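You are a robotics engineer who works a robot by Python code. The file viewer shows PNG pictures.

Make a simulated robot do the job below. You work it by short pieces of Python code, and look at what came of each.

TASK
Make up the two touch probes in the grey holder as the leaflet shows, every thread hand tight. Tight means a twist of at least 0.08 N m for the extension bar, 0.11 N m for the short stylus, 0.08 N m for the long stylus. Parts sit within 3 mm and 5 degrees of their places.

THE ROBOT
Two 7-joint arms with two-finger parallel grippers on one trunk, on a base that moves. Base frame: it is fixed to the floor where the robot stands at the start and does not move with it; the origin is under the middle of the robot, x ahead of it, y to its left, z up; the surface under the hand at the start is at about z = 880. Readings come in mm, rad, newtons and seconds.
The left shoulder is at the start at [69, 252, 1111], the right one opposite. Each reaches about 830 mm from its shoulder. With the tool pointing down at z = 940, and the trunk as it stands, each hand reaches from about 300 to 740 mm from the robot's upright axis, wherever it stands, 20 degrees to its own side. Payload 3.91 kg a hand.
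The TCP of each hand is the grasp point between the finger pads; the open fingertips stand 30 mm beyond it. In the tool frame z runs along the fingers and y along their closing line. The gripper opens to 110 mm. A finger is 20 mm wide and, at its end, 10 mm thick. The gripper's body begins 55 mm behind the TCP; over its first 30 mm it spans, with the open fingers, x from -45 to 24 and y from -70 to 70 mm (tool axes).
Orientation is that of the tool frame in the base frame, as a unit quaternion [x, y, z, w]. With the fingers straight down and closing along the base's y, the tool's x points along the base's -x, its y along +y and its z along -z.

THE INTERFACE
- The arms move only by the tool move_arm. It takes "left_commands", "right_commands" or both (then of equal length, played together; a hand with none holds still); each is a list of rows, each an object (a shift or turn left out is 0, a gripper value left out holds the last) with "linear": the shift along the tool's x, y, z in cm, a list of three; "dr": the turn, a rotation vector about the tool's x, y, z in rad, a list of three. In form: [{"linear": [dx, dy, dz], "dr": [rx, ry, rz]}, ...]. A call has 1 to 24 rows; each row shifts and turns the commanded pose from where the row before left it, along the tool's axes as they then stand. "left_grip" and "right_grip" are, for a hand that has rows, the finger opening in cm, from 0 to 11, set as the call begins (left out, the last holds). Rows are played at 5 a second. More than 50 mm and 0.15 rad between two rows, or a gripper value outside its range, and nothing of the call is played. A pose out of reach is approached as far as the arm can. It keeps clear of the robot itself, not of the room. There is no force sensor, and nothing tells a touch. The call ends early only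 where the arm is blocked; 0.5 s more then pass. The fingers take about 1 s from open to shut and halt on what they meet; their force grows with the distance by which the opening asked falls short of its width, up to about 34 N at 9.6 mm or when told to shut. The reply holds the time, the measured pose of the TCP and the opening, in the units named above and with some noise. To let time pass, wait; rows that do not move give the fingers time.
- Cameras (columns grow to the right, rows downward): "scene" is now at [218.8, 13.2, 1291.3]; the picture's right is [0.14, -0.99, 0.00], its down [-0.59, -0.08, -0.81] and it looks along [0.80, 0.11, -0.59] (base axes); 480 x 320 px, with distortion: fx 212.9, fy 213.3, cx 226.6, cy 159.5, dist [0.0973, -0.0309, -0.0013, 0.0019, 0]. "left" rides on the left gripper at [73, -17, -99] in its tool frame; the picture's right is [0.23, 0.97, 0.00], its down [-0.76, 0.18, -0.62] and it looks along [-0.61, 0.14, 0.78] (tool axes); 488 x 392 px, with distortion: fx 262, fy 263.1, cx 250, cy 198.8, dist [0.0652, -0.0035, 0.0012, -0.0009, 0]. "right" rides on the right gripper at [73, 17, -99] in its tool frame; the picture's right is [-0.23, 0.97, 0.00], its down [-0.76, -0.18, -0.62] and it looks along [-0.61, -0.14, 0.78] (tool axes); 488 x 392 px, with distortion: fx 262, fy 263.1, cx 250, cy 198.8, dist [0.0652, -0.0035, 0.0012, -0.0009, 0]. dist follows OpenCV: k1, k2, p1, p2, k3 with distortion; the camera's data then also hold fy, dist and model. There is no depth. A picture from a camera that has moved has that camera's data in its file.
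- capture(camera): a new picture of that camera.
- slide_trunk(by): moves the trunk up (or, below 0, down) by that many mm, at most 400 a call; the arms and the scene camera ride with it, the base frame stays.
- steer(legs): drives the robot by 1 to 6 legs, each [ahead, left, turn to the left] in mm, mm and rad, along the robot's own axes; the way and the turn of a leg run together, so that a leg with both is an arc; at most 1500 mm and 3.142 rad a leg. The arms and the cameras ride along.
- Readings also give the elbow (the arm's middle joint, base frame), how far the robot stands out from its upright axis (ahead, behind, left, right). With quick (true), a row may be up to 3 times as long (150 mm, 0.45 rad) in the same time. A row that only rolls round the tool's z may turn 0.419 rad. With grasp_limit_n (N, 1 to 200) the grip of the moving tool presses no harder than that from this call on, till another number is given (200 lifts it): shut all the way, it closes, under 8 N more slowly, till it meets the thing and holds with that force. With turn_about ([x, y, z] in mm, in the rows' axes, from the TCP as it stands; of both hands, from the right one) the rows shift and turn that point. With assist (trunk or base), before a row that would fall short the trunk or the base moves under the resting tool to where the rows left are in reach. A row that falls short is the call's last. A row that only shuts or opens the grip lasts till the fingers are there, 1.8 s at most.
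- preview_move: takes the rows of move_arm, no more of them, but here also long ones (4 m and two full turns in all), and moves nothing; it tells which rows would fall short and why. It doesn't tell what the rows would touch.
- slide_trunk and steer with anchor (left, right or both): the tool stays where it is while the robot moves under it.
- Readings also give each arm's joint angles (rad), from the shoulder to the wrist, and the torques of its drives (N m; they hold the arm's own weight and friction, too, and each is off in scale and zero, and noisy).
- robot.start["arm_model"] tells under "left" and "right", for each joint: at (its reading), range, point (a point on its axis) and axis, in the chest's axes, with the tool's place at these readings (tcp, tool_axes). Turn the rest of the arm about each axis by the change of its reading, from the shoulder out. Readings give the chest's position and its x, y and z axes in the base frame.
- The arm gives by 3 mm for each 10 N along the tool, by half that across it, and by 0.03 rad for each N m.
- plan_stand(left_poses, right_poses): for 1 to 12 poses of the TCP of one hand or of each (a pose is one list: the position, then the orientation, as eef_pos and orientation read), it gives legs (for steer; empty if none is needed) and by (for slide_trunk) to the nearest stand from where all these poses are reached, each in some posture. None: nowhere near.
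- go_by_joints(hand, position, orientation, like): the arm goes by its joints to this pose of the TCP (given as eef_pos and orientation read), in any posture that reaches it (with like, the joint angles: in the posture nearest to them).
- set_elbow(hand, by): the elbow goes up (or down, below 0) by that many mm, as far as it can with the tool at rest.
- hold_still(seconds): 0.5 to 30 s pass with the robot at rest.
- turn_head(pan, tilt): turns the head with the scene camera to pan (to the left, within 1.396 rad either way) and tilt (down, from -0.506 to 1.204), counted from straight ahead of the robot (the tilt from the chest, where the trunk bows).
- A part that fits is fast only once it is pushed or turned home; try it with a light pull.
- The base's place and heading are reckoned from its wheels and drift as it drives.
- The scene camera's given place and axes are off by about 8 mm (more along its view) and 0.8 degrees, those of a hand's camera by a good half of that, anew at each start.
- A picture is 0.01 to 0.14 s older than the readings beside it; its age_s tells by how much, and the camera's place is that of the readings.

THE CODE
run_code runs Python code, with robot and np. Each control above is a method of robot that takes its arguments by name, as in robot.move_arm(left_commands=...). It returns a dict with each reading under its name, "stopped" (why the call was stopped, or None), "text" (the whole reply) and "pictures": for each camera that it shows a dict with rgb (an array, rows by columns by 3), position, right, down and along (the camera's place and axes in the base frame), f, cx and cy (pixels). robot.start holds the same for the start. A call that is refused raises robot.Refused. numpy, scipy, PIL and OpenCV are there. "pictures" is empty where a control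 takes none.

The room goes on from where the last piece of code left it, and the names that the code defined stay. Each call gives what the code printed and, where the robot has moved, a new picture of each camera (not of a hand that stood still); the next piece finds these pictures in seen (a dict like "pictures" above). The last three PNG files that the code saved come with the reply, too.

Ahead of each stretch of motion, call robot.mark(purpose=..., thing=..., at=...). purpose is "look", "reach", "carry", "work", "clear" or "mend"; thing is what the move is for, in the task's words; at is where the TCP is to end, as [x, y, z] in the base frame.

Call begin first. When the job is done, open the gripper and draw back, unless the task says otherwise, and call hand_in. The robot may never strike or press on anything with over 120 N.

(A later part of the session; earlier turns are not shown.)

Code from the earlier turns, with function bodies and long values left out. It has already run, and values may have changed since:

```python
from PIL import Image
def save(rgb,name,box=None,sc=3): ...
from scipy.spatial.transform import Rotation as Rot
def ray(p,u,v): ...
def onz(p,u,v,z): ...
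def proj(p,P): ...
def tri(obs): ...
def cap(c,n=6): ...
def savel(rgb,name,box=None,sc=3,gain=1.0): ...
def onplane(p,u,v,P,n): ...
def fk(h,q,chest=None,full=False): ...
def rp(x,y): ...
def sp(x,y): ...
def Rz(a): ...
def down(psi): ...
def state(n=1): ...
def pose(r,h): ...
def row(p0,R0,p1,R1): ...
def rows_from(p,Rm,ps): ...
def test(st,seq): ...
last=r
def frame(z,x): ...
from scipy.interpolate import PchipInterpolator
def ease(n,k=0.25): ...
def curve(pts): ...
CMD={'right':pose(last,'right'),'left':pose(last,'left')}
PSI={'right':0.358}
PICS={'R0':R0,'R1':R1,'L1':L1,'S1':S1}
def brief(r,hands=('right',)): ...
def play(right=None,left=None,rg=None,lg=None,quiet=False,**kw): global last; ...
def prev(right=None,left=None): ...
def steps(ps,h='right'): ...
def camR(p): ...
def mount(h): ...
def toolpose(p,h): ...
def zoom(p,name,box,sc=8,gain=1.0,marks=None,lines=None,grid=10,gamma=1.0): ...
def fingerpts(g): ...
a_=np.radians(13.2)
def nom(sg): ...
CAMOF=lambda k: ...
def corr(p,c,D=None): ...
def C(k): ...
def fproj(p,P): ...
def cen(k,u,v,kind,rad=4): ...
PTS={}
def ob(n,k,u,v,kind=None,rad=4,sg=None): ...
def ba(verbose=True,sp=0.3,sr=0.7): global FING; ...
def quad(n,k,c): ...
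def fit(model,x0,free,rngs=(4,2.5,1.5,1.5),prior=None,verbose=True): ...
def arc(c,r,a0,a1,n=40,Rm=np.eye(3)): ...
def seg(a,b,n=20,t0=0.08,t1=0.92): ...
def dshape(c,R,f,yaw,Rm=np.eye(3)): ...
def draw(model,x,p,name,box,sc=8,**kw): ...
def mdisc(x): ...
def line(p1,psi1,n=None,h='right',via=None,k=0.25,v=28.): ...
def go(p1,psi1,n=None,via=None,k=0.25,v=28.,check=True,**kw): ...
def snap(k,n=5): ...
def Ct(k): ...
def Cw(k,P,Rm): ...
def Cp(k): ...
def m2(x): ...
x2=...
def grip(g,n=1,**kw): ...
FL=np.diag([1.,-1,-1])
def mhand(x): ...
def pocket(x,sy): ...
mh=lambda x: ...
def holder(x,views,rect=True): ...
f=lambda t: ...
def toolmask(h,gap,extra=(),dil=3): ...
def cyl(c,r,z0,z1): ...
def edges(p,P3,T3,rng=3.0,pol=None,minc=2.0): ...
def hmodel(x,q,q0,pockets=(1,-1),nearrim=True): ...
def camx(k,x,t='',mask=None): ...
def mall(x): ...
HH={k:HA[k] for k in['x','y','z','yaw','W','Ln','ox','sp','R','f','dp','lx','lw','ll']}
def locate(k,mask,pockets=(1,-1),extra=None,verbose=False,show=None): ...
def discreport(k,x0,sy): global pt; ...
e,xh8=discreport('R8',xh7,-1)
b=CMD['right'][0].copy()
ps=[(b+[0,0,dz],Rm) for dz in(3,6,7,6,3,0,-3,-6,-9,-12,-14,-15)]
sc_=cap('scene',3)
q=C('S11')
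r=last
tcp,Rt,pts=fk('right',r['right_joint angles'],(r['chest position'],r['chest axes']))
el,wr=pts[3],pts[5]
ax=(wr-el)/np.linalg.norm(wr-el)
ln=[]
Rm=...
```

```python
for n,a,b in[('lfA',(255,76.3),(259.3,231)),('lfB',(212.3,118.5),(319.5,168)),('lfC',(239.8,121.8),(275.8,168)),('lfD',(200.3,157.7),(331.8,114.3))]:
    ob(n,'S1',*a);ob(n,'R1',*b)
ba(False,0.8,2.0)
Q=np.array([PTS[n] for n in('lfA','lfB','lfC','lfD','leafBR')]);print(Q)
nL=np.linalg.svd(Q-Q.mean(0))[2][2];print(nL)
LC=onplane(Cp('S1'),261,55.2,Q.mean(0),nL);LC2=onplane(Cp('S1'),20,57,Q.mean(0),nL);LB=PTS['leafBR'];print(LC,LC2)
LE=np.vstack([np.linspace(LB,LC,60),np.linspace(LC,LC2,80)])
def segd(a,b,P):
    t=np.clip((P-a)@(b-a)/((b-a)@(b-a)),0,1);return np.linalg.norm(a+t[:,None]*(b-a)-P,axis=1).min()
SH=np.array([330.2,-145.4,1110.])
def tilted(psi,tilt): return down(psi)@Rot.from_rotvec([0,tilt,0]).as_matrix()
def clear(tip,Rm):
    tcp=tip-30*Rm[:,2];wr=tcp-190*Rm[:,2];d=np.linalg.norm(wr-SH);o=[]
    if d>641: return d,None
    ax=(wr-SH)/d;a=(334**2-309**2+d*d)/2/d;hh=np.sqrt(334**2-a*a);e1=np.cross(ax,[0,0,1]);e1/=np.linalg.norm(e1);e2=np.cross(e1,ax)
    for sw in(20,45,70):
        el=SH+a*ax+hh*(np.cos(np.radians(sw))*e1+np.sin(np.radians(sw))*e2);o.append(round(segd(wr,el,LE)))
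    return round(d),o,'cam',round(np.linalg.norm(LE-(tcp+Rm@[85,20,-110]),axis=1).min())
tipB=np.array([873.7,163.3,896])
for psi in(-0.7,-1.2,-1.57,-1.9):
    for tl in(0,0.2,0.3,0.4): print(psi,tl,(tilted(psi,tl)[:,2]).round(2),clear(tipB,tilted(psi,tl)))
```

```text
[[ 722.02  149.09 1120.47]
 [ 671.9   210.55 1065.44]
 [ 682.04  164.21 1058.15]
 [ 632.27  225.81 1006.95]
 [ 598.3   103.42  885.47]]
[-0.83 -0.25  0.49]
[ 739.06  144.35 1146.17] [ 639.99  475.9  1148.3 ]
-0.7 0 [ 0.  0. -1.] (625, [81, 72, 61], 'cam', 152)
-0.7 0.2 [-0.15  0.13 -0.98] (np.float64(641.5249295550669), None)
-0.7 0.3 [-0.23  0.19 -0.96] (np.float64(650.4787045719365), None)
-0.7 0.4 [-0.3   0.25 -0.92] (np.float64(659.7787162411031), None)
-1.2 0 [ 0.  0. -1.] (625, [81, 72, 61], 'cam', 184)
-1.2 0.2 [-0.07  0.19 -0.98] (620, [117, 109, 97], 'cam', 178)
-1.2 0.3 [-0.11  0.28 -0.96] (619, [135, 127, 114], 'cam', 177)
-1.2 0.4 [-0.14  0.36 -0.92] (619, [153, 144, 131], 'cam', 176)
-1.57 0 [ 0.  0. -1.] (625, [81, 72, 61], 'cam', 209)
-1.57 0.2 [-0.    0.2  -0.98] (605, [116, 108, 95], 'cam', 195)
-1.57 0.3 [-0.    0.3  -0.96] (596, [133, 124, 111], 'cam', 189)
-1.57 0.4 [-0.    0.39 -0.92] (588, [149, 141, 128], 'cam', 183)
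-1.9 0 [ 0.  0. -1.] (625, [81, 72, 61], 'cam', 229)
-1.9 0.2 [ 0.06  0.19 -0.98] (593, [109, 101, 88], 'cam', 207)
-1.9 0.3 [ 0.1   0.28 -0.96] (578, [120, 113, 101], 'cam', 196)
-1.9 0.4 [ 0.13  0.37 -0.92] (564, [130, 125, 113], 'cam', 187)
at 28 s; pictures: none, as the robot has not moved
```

```python
TILT={'right':0.}
def kpath(keys,n,k=0.15):
    """keys: (pos,psi,tilt); from the present command"""
    K=np.array([np.r_[CMD['right'][0],PSI['right'],TILT['right']]]+[np.r_[np.array(p,float),a,t] for p,a,t in keys])
    d=np.r_[0,np.cumsum(np.maximum(np.linalg.norm(np.diff(K[:,:3],axis=0),axis=1),np.linalg.norm(np.diff(K[:,3:],axis=0),axis=1)*200)+1e-6)]
    c=PchipInterpolator(d/d[-1],K);return [(v[:3],tilted(v[3],v[4])) for v in c(ease(n,k))],K[-1]
upv=(LC-LB);lv=(LC2-LC)/np.linalg.norm(LC2-LC)
LEAF=np.array([LB+upv*a+lv*b for a in np.linspace(0,1,31) for b in np.linspace(0,430,44)])
def colm(x,y,z0,z1): return np.array([[x,y,z] for z in np.arange(z0,z1+.1,4)])
OBST={'leaf':LEAF,'bar':colm(671.7,-44.4,893,966),'long':colm(701,-160,893,1003),'short':colm(686.5,-103,893,945),'star':arc([654.7,18,905],40,0,350,36)[0]}
def boxd(P,lo,hi): return np.linalg.norm(np.maximum(0,np.maximum(np.array(lo)-P,P-np.array(hi))),axis=1).min()
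def clearance(ps,gap=40,held=None,skip=()):
    o={}
    for i,(P,Rm) in enumerate(ps):
        for nm,X in OBST.items():
            if nm in skip: continue
            Q=(X-P)@Rm;Qc=Q@Rz(a_)
            ds={'fing':boxd(Q,[-11,-gap/2-17,-55],[11,gap/2+17,30]),'body':boxd(Q,[-45,-70,-135],[30,70,-55]),'cam':boxd(Qc,[45,-24,-150],[112,24,-80]),'wrist':boxd(Q,[-45,-45,-235],[45,45,-135])}
            if held: ds['held']=boxd(Q,*held)
            for k,v in ds.items():
                if v<o.get(nm,(1e9,))[0]: o[nm]=(round(float(v)),k,i)
    fa=[clear(P+30*Rm[:,2],Rm) for P,Rm in ps];o['forearm']=min(min(f[1]) for f in fa if f[1])
    return o
def run(ps,Kend,**kw):
    t=prev(ps)
    if t!='every row is in reach': print('PREVIEW',t);raise RuntimeError(t)
    r=play(ps,**kw);PSI['right']=Kend[3];TILT['right']=Kend[4];return r
robot.mark(purpose="carry",thing="seat the yellow probe disc",at=[492.7,156.3,941])
go(b+[0,0,-3.2],PSI['right'],n=2)
robot.mark(purpose="clear",thing="yellow probe disc",at=[492.7,156.3,941])
grip(40)
RB=tilted(-1.2,0.25);hovB=np.array([873.7,163.3,921])-30*RB[:,2]
ps,Ke=kpath([([494,154,975],0.22,0),([560,50,1020],-0.1,0),([720,-10,1030],-0.6,0.1),([850,40,1010],-1.0,0.22),(hovB+[0,-12,25],-1.19,.25),(hovB,-1.2,0.25)],24)
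print(steps(ps),prev(ps),clearance(ps))
```

```text
Traceback (most recent call last):
  File "code31", line 30, in <module>
    go(b+[0,0,-3.2],PSI['right'],n=2)
       ~^~~~~~~~~~~
TypeError: can only concatenate tuple (not "list") to tuple
at 28 s; pictures: none, as the robot has not moved
```

```python
print(CMD['right'][0])
go(CMD['right'][0]+[0,0,-2.8],PSI['right'],n=2)
robot.mark(purpose="clear",thing="yellow probe disc",at=[492.7,156.3,941])
grip(40)
RB=tilted(-1.2,0.25);hovB=np.array([873.7,163.3,921])-30*RB[:,2]
ps,Ke=kpath([([494,154,975],0.22,0),([560,50,1020],-0.1,0),([720,-10,1030],-0.6,0.1),([850,40,1010],-1.0,0.22),(hovB+[0,-12,25],-1.19,.25),(hovB,-1.2,0.25)],24)
print(steps(ps),prev(ps),clearance(ps))
p=snap('R12');pl_=snap('L12')
Image.fromarray(np.hstack([zoom(p,None,(190,85,320,210),5,gamma=0.7),zoom(pl_,None,(235,15,310,78),10,gamma=0.7)[:625]])).save('a.png')
```

```text
[492.64 156.4  943.3 ]
t=28.6 stopped=None
 right p=[493.3 156.5 941.7] err=[0.66 0.1  1.2 ] rerr(mrad)=[ 0.    0.   -2.93] gap=19.0 q=[2.358, 0.305, -1.731, 2.203, -1.398, 1.356, -1.164] tau=[13.27, 1.08, 5.86, -1.41, 0.12, -0.09, -0.04] elbow=[648.5, -103.4, 1190.8]
 chest=[226.1, 84.4, 1116.9] ["right joints allow a turn about the tool's z of: [4.363, -1.745]"]
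t=29.2 stopped=None
 right p=[493.2 156.7 941.7] err=[0.56 0.3  1.2 ] rerr(mrad)=[ 0.    0.   -2.93] gap=40.3 q=[2.358, 0.305, -1.731, 2.203, -1.4, 1.356, -1.164] tau=[13.34, 1.15, 5.41, -1.33, 0.34, 0.09, -0.14] elbow=[648.5, -103.4, 1190.8]
 chest=[226.1, 84.6, 1116.9] ["right joints allow a turn about the tool's z of: [4.363, -1.745]"]
(np.float64(36.2), np.float64(0.095)) every row is in reach {'leaf': (49, 'cam', 14), 'bar': (35, 'fing', 11), 'long': (104, 'body', 11), 'short': (80, 'fing', 11), 'star': (90, 'fing', 8), 'forearm': 106}
R12 tool from cam [492.18 157.59 940.97] err [-0.46  1.19  0.47] [ 0.57 -0.87 -0.61]
L12 tool from cam [ 373.35  459.64 1000.86] err [ 1.34 -1.05  0.86] [ 2.14  2.69 -0.05]
at 29 s; pictures: scene, right, a.png
```

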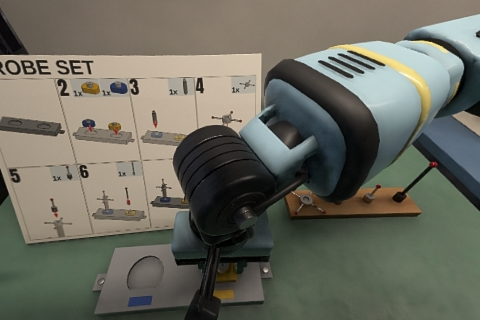

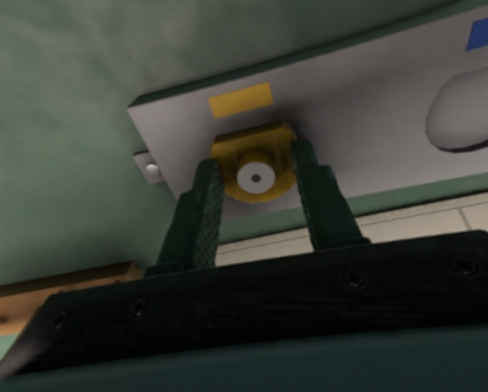

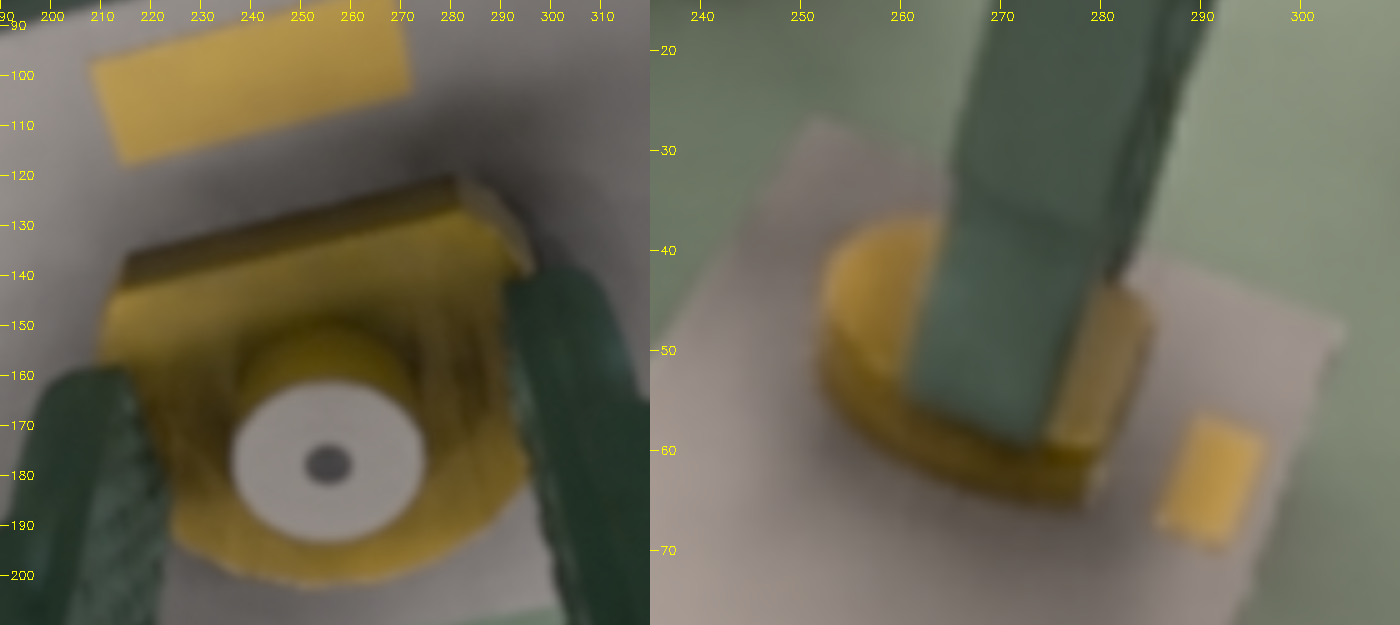

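```python
ps,Ke=kpath([([494,154,975],0.22,0),([560,45,1025],-0.1,0),([720,-22,1040],-0.6,0.1),([858,30,1015],-1.0,0.22),(hovB+[0,-12,25],-1.19,.25),(hovB,-1.2,0.25)],24)
print(steps(ps),clearance(ps))
robot.mark(purpose="reach",thing="blue probe disc",at=[float(v) for v in hovB-[0,0,24.5]])
run(ps,Ke)
p=snap('R13');snap('S13',2)
def mfree(x,q):
    A,F=dshape([x['x'],x['y'],x['z']],x2['R'],x2['f'],x['yaw']);c=[x['x'],x['y'],x['z']+x2['hb']]
    return [(q,*A,None),(q,*F,None),(q,*arc(c,x2['rb'],0,355,40),None),(q,*arc(c,2.5,0,345,16),None)]
p['mask']=toolmask('right',40.3)
xb=fit(lambda x:mfree(x,p),dict(x=873.7,y=163.3,z=893,yaw=139.9),['x','y','z','yaw'])
draw(lambda x:mfree(x,p),xb,p,'a.png',(180,80,330,210),7,gamma=0.7)
r=last;print(segd(np.array(r['right_elbow']),CMD['right'][0]-190*RB[:,2],LE))
```

```text
(np.float64(37.5), np.float64(0.094)) {'leaf': (61, 'cam', 13), 'bar': (43, 'fing', 10), 'long': (104, 'fing', 12), 'short': (79, 'fing', 11), 'star': (97, 'fing', 7), 'forearm': 106}
t=34.5 stopped=None
 right p=[876.2 157.4 949. ] err=[-0.19  1.02 -1.07] rerr(mrad)=[-2.41  2.16 -3.59] gap=40.2 q=[2.149, 0.265, -1.7, 0.707, -1.21, 1.456, -1.159] tau=[23.15, 0.91, 4.26, -0.72, 0.44, -0.2, -0.13] elbow=[657.1, -87.9, 1130.8]
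 chest=[223.5, 85.0, 1122.3] ["right joints allow a turn about the tool's z of: [4.363, -1.745]"]
R13 tool from cam [876.73 158.25 947.58] err [ 0.34  1.87 -2.49] [-1.07  4.3  -2.83]
{'x': 874.44, 'y': 163.34, 'z': 891.69, 'yaw': 139.23} n 117 med 0.15
124.78053463880806
at 34 s; pictures: scene, right, a.png
```

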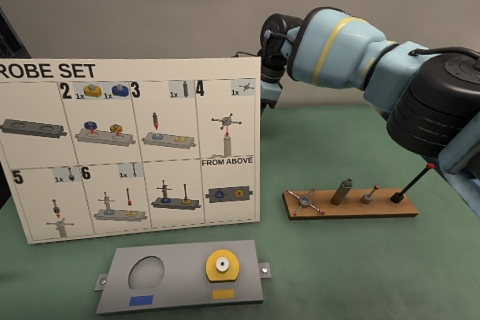

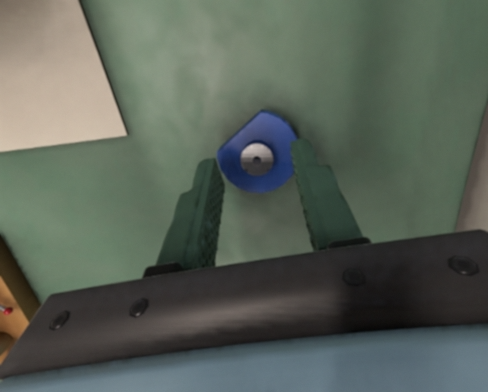

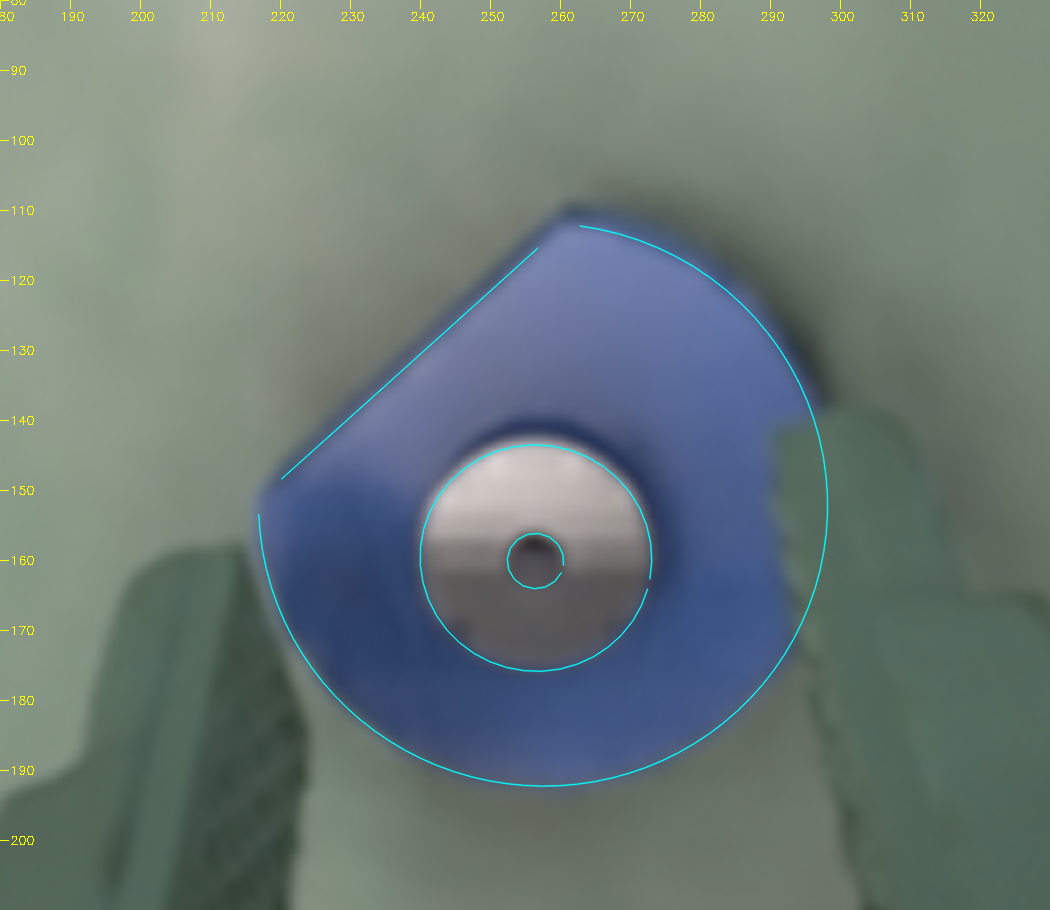

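```python
def shift(d,n=3,dpsi=0.,**kw):
    ps,Ke=kpath([(CMD['right'][0]+np.array(d,float),PSI['right']+dpsi,TILT['right'])],n,0.25);return run(ps,Ke,**kw)
shift([0,-0.8,-23.1],4)
grip(0)
p=snap('R14')
pt=Ct('R14');pt['mask']=toolmask('right',19,dil=2)
def mhand2(x):
    Rm=Rot.from_rotvec([x['a']/1000,x['b']/1000,0]).as_matrix()@FL;c=np.array([x['x'],x['y'],x['z']])
    A,F=dshape(c,x2['R'],x2['f'],x['yaw'],Rm);bc=c+Rm[:,2]*x2['hb']
    return [(pt,*A,None),(pt,*F,None),(pt,*arc(bc,x2['rb'],0,355,40,Rm),None),(pt,*arc(bc,2.5,0,345,20,Rm),None)]
xhb=fit(mhand2,dict(x=0,y=0,z=33.8,yaw=28,a=0,b=-250),['x','y','z','yaw'])
print(fit(mhand2,xhb,['x','y','z','yaw','a','b']))
draw(mhand2,xhb,pt,'a.png',(180,95,330,215),8,gamma=0.7)
```

```text
t=35.4 stopped=None
 right p=[876.7 154.4 928.2] err=[ 0.31 -1.18  1.23] rerr(mrad)=[ 0.35  2.68 -3.65] gap=40.2 q=[2.117, 0.274, -1.703, 0.719, -1.222, 1.421, -1.164] tau=[19.64, 1.27, 3.95, -0.99, 0.18, -0.28, -0.13] elbow=[657.6, -87.8, 1122.7]
 chest=[223.4, 84.9, 1122.3] ["right joints allow a turn about the tool's z of: [4.363, -1.745]"]
t=36.2 stopped=None
 right p=[876.5 153.9 928.2] err=[ 0.11 -1.68  1.23] rerr(mrad)=[-0.57  0.9  -2.16] gap=18.5 q=[2.117, 0.276, -1.703, 0.723, -1.223, 1.419, -1.162] tau=[20.21, 0.01, 3.85, -0.34, 0.37, -0.34, -0.06] elbow=[659.1, -88.9, 1124.4]
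 chest=[223.1, 84.7, 1122.3] ["right joints allow a turn about the tool's z of: [4.363, -1.745]"]
R14 tool from cam [877.49 154.93 926.66] err [ 1.1  -0.66 -0.31] [ 1.35 -1.34 -2.67]
{'x': -0.62, 'y': -0.16, 'z': 36.35, 'yaw': 29.14} n 94 med 0.23
{'x': -0.58, 'y': -0.02, 'z': 36.23, 'yaw': 29.38, 'a': -25.28, 'b': -265.87} n 91 med 0.15
{'x': np.float64(-0.5781284400917966), 'y': np.float64(-0.02208672152027182), 'z': np.float64(36.226640363543694), 'yaw': np.float64(29.37598374316199), 'a': np.float64(-25.279026335576273), 'b': np.float64(-265.866939084851)}
at 36 s; pictures: scene, right, a.png
```

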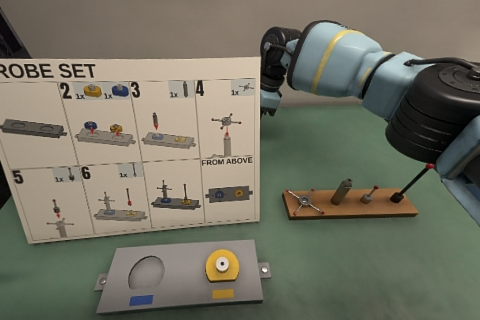

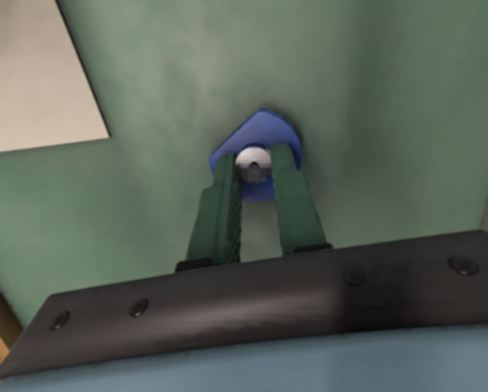

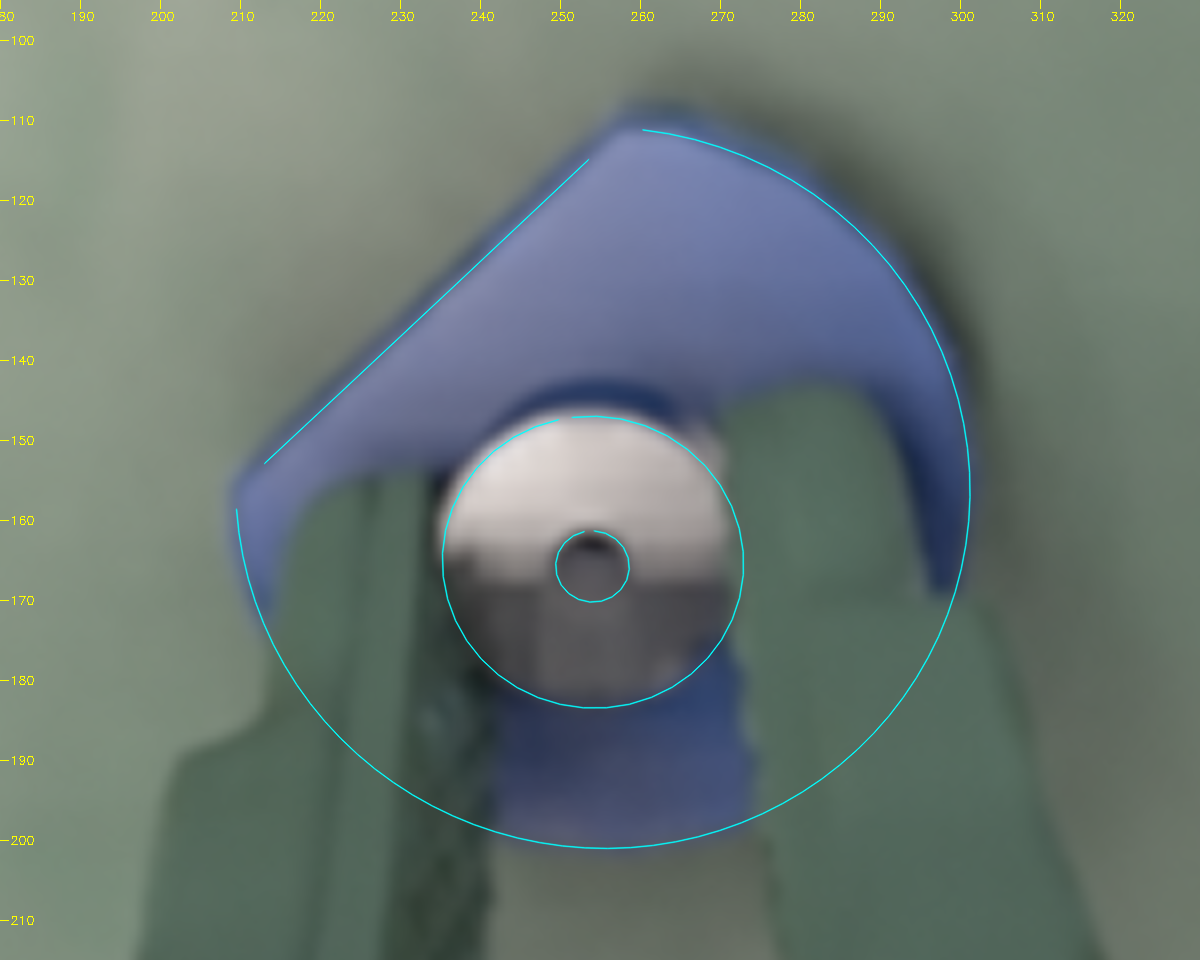

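```python
psiB=np.radians(HH['yaw']-29.2);RP=tilted(psiB,0.25)
tp=pocket(HH,1)+[0,0,9.5+14]-RP@[xhb['x'],xhb['y'],xhb['z']];print(tp,psiB)
b0=CMD['right'][0]
ps,Ke=kpath([(b0+[0,-3,30],-1.2,.25),([858,30,1025],-1.0,.25),([720,-22,1050],-0.65,.25),([565,40,1040],-0.35,.25),([488,200,1005],psiB,.25),(tp+[2,-8,18],psiB,.25),(tp,psiB,.25)],24)
held=([-28,-28,20],[30,28,58]);print(steps(ps),clearance(ps,19,held))
robot.mark(purpose="carry",thing="blue probe disc to its pocket in the grey holder",at=[float(v) for v in tp-[0,0,14]])
run(ps,Ke)
p=snap('R15');pl_=snap('L15')
dmb=toolmask('right',19,[cyl([0,0],30,30,54)+[3,0,0]])
def discreport2(k,x0,free=('x','y','z','yaw')):
    global pt
    pt=Ct(k);pt['mask']=toolmask('right',19,dil=2);x=fit(mhand2,x0,list(free));P,Rt=locate(k,dmb,pockets=(1,),verbose=True)
    Rd=Rt@Rot.from_rotvec([x['a']/1000,x['b']/1000,0]).as_matrix()@FL
    c=P+Rt@[x['x'],x['y'],x['z']];print('disc top - pocket',c-pocket(HH,1),'bottom',c-14.9*Rd[:,2]-pocket(HH,1),'yaw err',(np.degrees(np.arctan2(*(Rd@Rz(np.radians(x['yaw']))[:,0])[[1,0]]))+180-HH['yaw']+180)%360-180,'axis',Rd[:,2]*100)
    return c-pocket(HH,1),x
e,x15=discreport2('R15',xhb);discreport2('R15',x15,('x','y','z','yaw','a','b'))
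draw(mhand2,x15,pt,'a.png',(180,85,330,215),7,gamma=0.7);zoom(pl_,'b.png',(205,40,290,125),11,gamma=0.7)
```

```text
[472.26 271.14 959.18] -0.25580917411053433
(np.float64(44.1), np.float64(0.092)) {'leaf': (45, 'body', 23), 'bar': (24, 'held', 11), 'long': (104, 'body', 10), 'short': (67, 'held', 10), 'star': (75, 'held', 13), 'forearm': 106}
t=41.5 stopped=None
 right p=[475.6 270.6 958.2] err=[ 3.34 -0.54 -0.98] rerr(mrad)=[-1.05  2.85  3.32] gap=18.5 q=[2.325, 0.07, -1.709, 1.787, -1.152, 1.241, -0.895] tau=[15.21, 3.11, 7.7, -1.41, 0.34, -0.34, -0.11] elbow=[633.6, -26.2, 1187.9]
 chest=[225.7, 84.8, 1119.5] ["right joints allow a turn about the tool's z of: [3.491, -2.094]"]
R15 tool from cam [474.6  271.31 957.05] err [ 2.35  0.16 -2.13] [-1.85  3.2   1.65]
L15 tool from cam [ 372.61  460.22 1000.17] err [ 0.6  -0.47  0.17] [4.85 2.57 0.58]
{'x': -0.83, 'y': -0.31, 'z': 36.58, 'yaw': 29.13} n 94 med 0.22
{'px': -1.34, 'py': -0.64, 'pz': 0.6, 'ra': 0.71, 'rb': -0.03, 'rc': 0.43} n 173 med 0.26
R15 located [473.26 270.66 957.65] vs cmd [ 1.   -0.48 -1.53] [-1.15  3.16  2.08]
disc top - pocket [ 0.99 -0.71 21.71] bottom [ 0.94 -0.73  6.81] yaw err 0.052853542345303595 axis [  0.32   0.11 100.  ]
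{'x': -0.94, 'y': -0.38, 'z': 36.72, 'yaw': 29.08, 'a': 4.55, 'b': -266.16} n 93 med 0.15
{'px': -1.34, 'py': -0.64, 'pz': 0.6, 'ra': 0.71, 'rb': -0.03, 'rc': 0.43} n 173 med 0.26
R15 located [473.26 270.66 957.65] vs cmd [ 1.   -0.48 -1.53] [-1.15  3.16  2.08]
disc top - pocket [ 1.04 -0.8  21.55] bottom [ 1.21 -0.94  6.65] yaw err 0.03131306263168199 axis [-1.14  0.96 99.99]
at 41 s; pictures: scene, right, a.png, b.png
```

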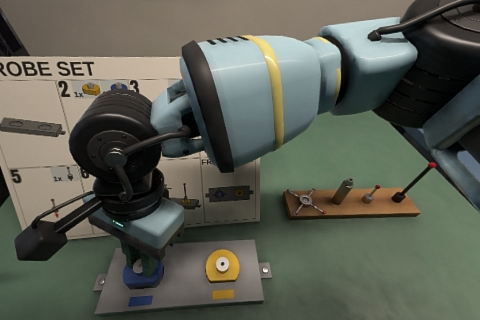

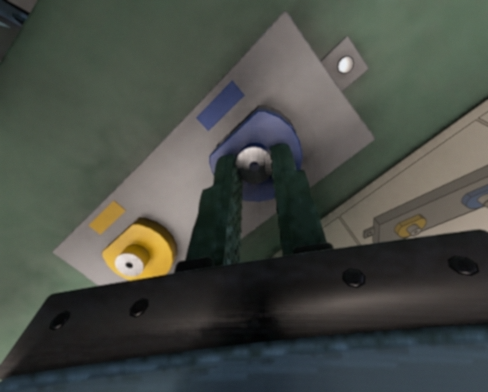

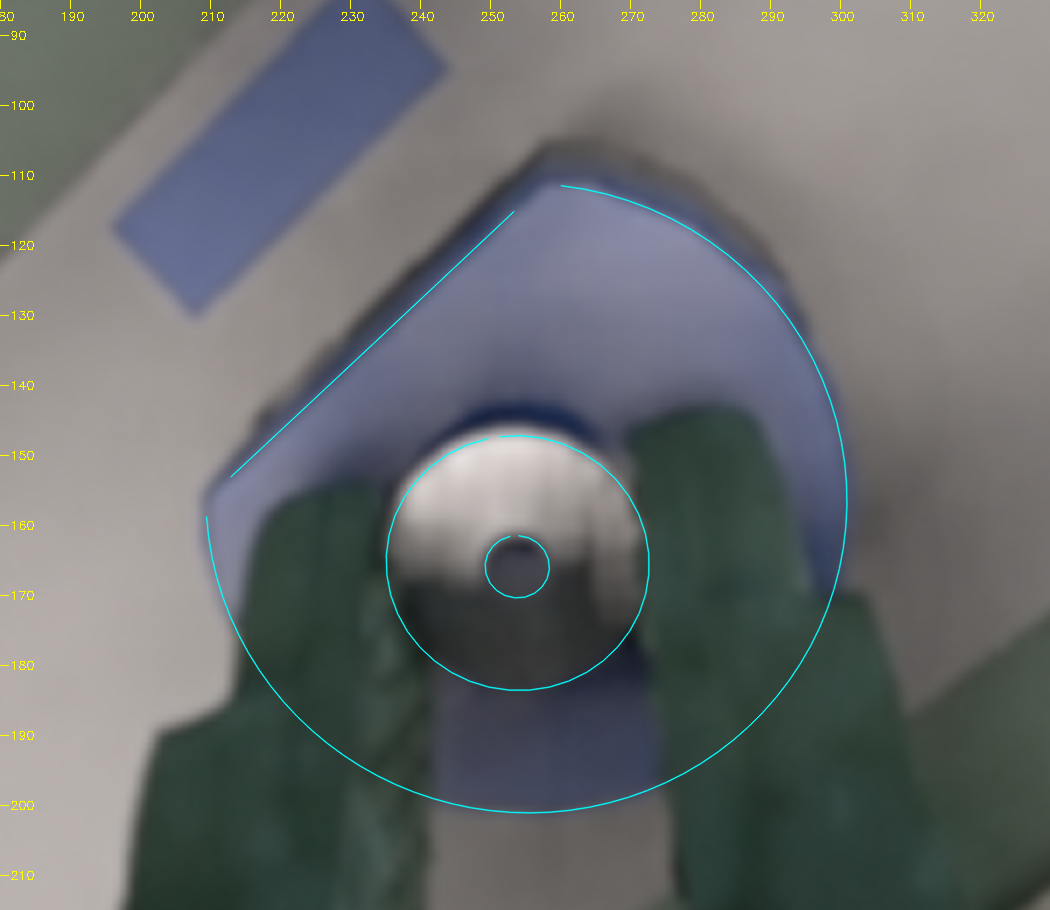

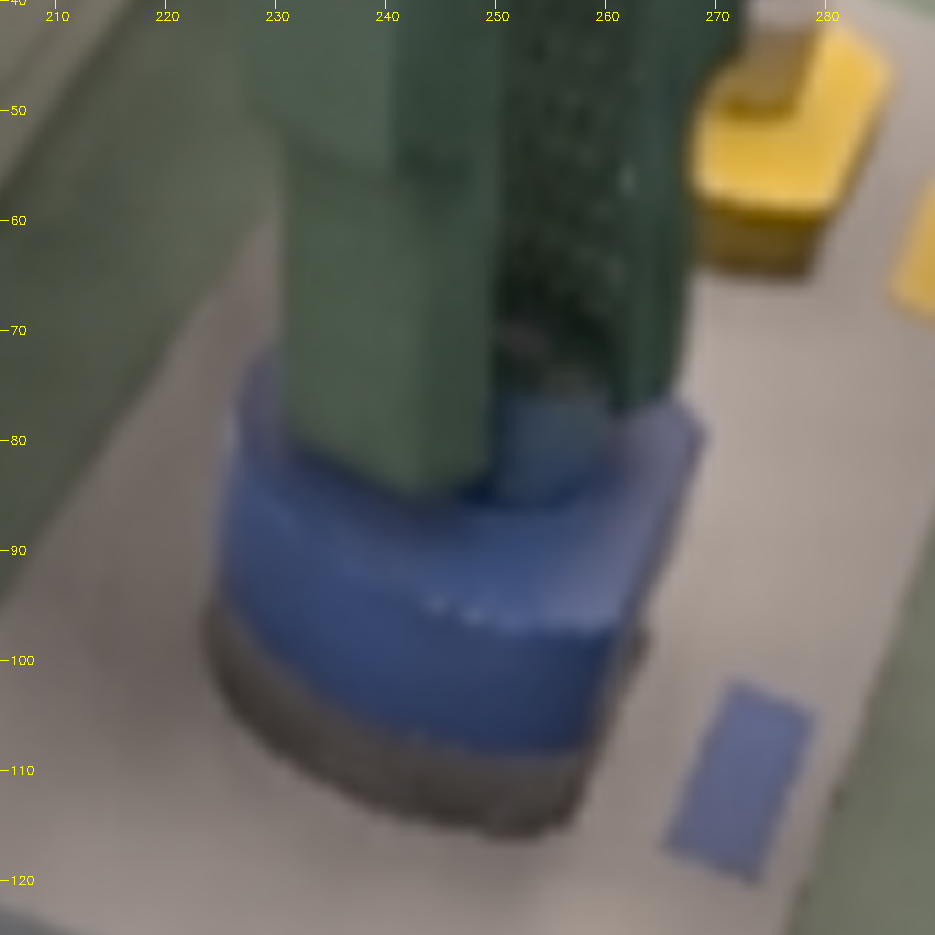

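```python
b0=CMD['right'][0]
ps=[(b0+d,CMD['right'][1]) for d in([-.7,.5,-1.5],[-1,.75,-4],[-1,.75,-7],[-1,.75,-9.5],[-1,.75,-11])]
play(ps)
p=snap('R16');pl_=snap('L16')
e,x16=discreport2('R16',x15)
Image.fromarray(np.hstack([zoom(p,None,(190,85,320,210),5,gamma=0.7),zoom(pl_,None,(210,60,290,123),10,gamma=0.7)[:625]])).save('a.png')
```

```text
t=42.8 stopped=None
 right p=[471.7 271.2 948.7] err=[ 0.44 -0.69  0.52] rerr(mrad)=[-0.79  6.81  1.41] gap=18.5 q=[2.309, 0.063, -1.721, 1.789, -1.168, 1.225, -0.89] tau=[13.53, 1.33, 5.85, -0.78, 0.08, -0.16, -0.08] elbow=[630.5, -22.9, 1180.5]
 chest=[225.6, 84.6, 1119.6] ["right joints allow a turn about the tool's z of: [3.665, -2.094]"]
R16 tool from cam [470.69 271.18 947.34] err [-0.57 -0.71 -0.85] [0.65 6.75 1.43]
L16 tool from cam [ 372.42  460.04 1000.26] err [ 0.41 -0.66  0.26] [5.01 2.45 0.6 ]
{'x': -0.04, 'y': -0.56, 'z': 35.47, 'yaw': 25.59} n 92 med 0.36
{'px': 0.31, 'py': 0.26, 'pz': 1.33, 'ra': -0.02, 'rb': -0.31, 'rc': 0.22} n 161 med 0.25
R16 located [471.   271.44 948.66] vs cmd [-0.26 -0.45  0.48] [0.63 6.45 1.64]
disc top - pocket [-1.91  0.01 14.03] bottom [-2.01  0.02 -0.87] yaw err -3.513733457353453 axis [  0.64  -0.06 100.  ]
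at 43 s; pictures: scene, right, a.png
```

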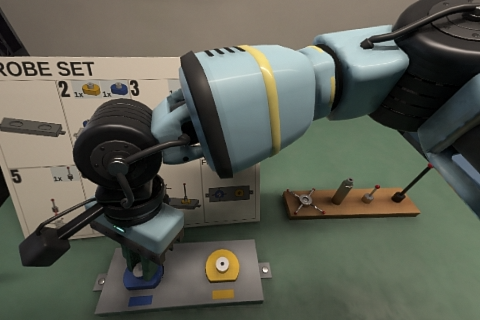

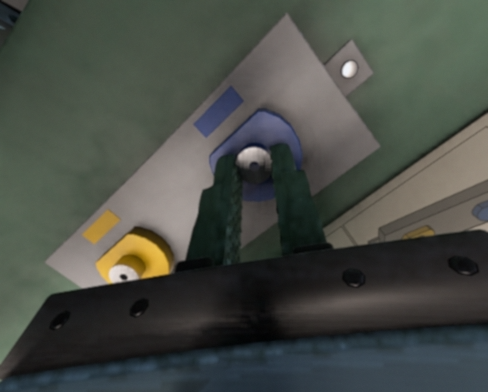

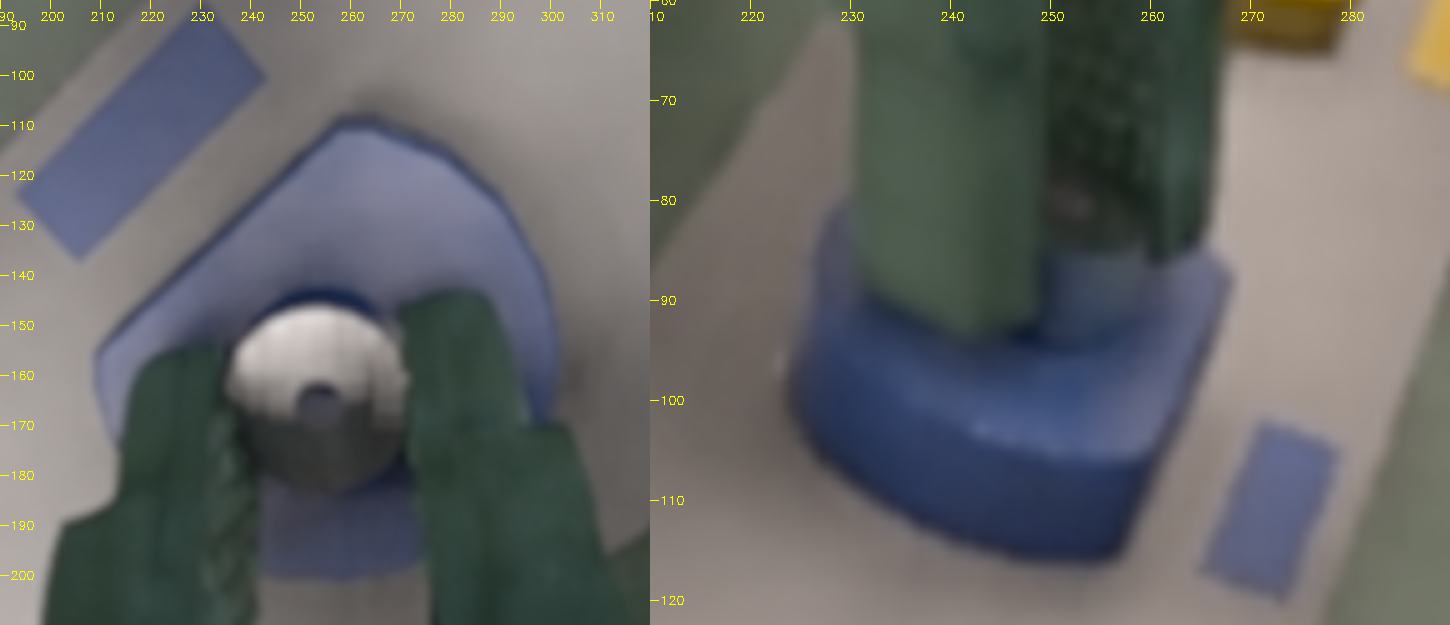

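```python
e,x16=discreport2('R16',dict(x15,z=36.),('x','y','z','yaw','a','b'))
q=Cw('R16',*locate('R16',dmb,pockets=(1,)))
zoom(q,'a.png',(40,0,400,300),4,lines=[fproj(q,P) for _,P,T,_ in hmodel(HH,q,q,())]+[fproj(q,np.vstack([P for P,T in dshape(pocket(HH,1),HH['R'],HH['f'],HH['yaw']+180)]))],gamma=0.7)
draw(mhand2,x16,pt,'b.png',(180,85,330,215),7,gamma=0.7)
```

```text
{'x': -0.02, 'y': -0.69, 'z': 35.46, 'yaw': 25.22, 'a': 35.53, 'b': -252.73} n 92 med 0.21
{'px': 0.31, 'py': 0.26, 'pz': 1.33, 'ra': -0.02, 'rb': -0.31, 'rc': 0.22} n 161 med 0.25
R16 located [471.   271.44 948.66] vs cmd [-0.26 -0.45  0.48] [0.63 6.45 1.64]
disc top - pocket [-1.97 -0.11 14.05] bottom [-2.15 -0.62 -0.84] yaw err -3.638930313567414 axis [ 1.25  3.41 99.93]
R16 located [471.   271.44 948.66] vs cmd [-0.26 -0.45  0.48] [0.63 6.45 1.64]
at 43 s; pictures: a.png, b.png
```

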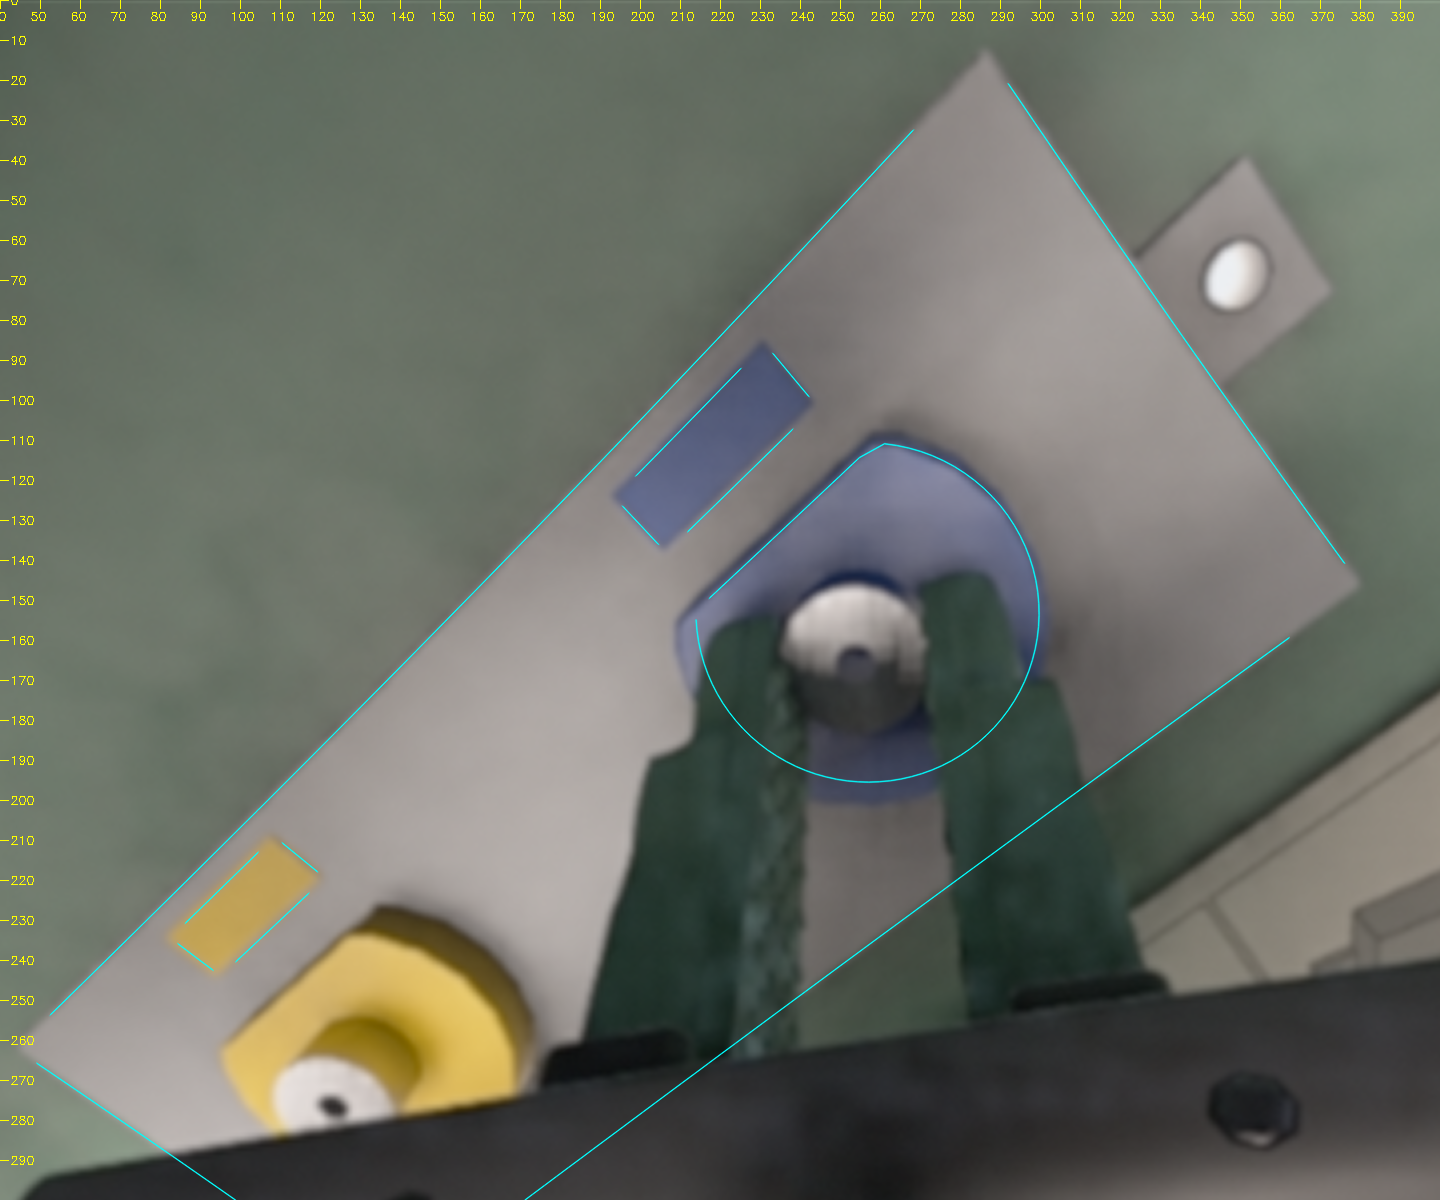

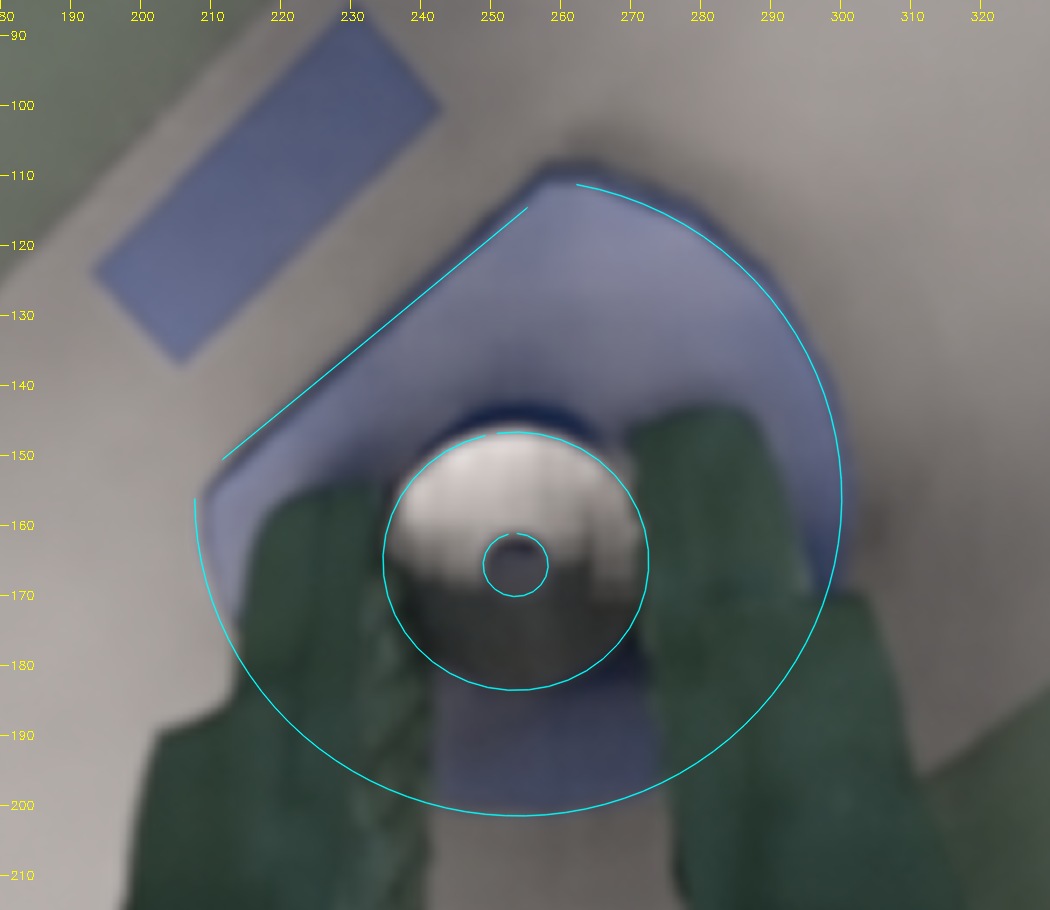

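```python
b0=CMD['right'][0]
play([(b0+d,CMD['right'][1]) for d in([0.8,0,0.5],[1.5,0.1,0.3],[1.5,0.1,0])])
p=snap('R17');pl_=snap('L17')
P,Rt=locate('R17',dmb,pockets=(1,));print('disc top - pocket',P+Rt@[x15['x'],x15['y'],x15['z']]-pocket(HH,1))
Image.fromarray(np.hstack([zoom(p,None,(190,85,320,210),5,gamma=0.7),zoom(pl_,None,(210,60,290,123),10,gamma=0.7)[:625]])).save('a.png')
```

```text
t=43.5 stopped=None
 right p=[473.1 271.8 949.7] err=[ 0.34 -0.19  1.52] rerr(mrad)=[-0.79  6.81  1.41] gap=18.4 q=[2.307, 0.065, -1.723, 1.785, -1.169, 1.229, -0.895] tau=[15.18, 1.64, 5.98, -1.81, 0.09, -0.36, -0.07] elbow=[632.6, -27.1, 1180.1]
 chest=[225.8, 84.6, 1119.5] ["right joints allow a turn about the tool's z of: [3.665, -2.094]"]
R17 tool from cam [473.04 272.81 947.83] err [ 0.29  0.81 -0.35] [-1.09  8.17  2.01]
L17 tool from cam [ 372.68  460.04 1000.15] err [ 0.67 -0.66  0.15] [4.98 2.82 0.51]
R17 located [473.02 271.43 947.78] vs cmd [ 0.27 -0.57 -0.4 ] [-0.74  7.96  2.35]
disc top - pocket [ 0.59  0.06 11.89]
at 44 s; pictures: scene, a.png
```

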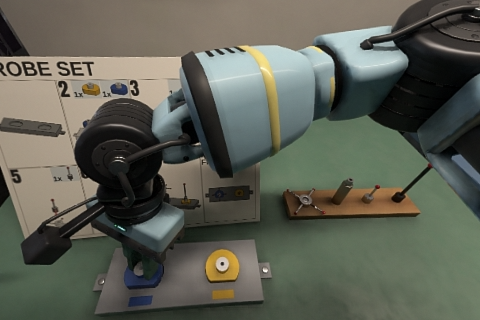

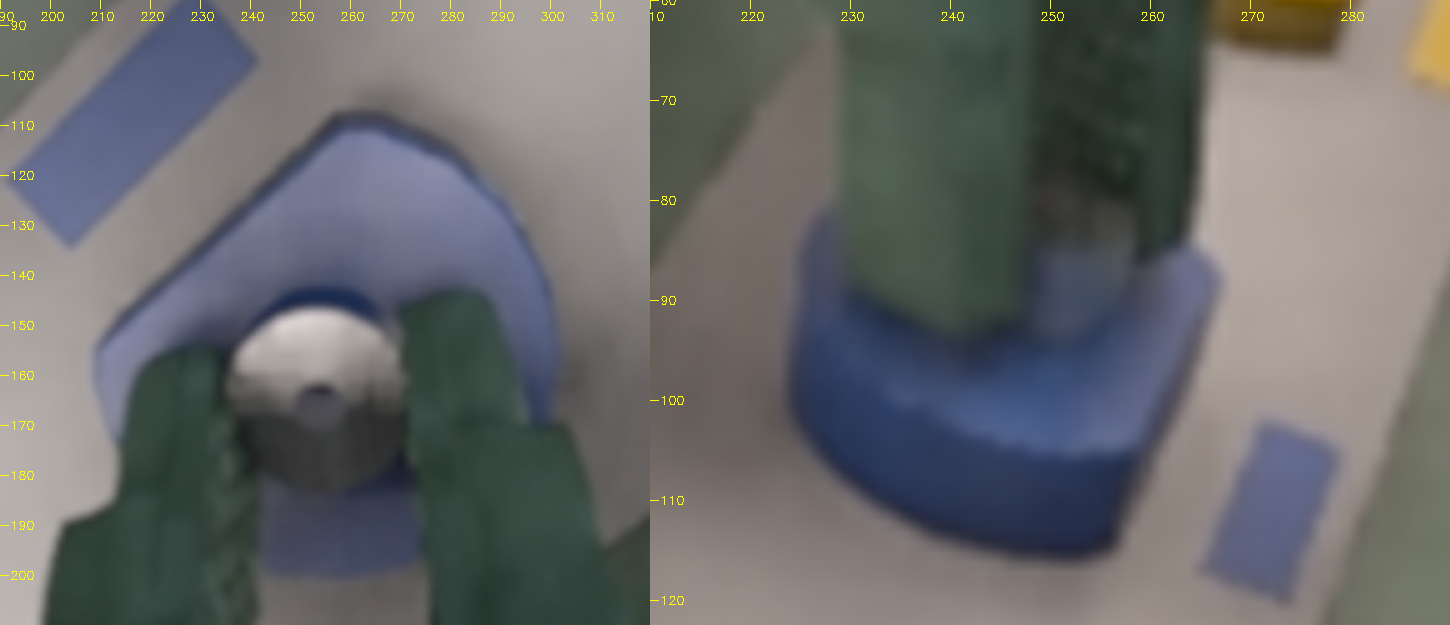

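```python
robot.mark(purpose="work",thing="press the blue probe disc home",at=[472.5,272,943])
b0=CMD['right'][0]
play([(b0+d,CMD['right'][1]) for d in([-0.3,0,-2],[-0.4,0,-4.5],[-0.4,0,-6])])
p=snap('R18');pl_=snap('L18')
P,Rt=locate('R18',dmb,pockets=(1,));print('disc top - pocket',P+Rt@[x15['x'],x15['y'],x15['z']]-pocket(HH,1))
Image.fromarray(np.hstack([zoom(p,None,(190,85,320,210),5,gamma=0.7),zoom(pl_,None,(210,60,290,123),10,gamma=0.7)[:625]])).save('a.png')
```

```text
t=44.5 stopped=None
 right p=[474.5 271.5 942.9] err=[ 2.14 -0.49  0.72] rerr(mrad)=[-0.81  0.82  7.22] gap=18.2 q=[2.3, 0.061, -1.73, 1.785, -1.18, 1.225, -0.899] tau=[13.62, 1.76, 6.03, -1.45, 0.24, -0.7, 0.05] elbow=[632.3, -24.3, 1181.3]
 chest=[225.5, 84.4, 1119.5] ["right joints allow a turn about the tool's z of: [3.665, -2.094]"]
R18 tool from cam [473.6  271.96 941.93] err [ 1.25 -0.03 -0.26] [-1.51  1.02  7.07]
L18 tool from cam [ 372.4   459.85 1000.25] err [ 0.39 -0.85  0.25] [5.1  2.63 0.51]
R18 located [473.11 271.27 943.02] vs cmd [ 0.75 -0.73  0.84] [-2.33  1.04  8.07]
disc top - pocket [ 0.91 -0.2   7.07]
at 45 s; pictures: scene, right, a.png
```

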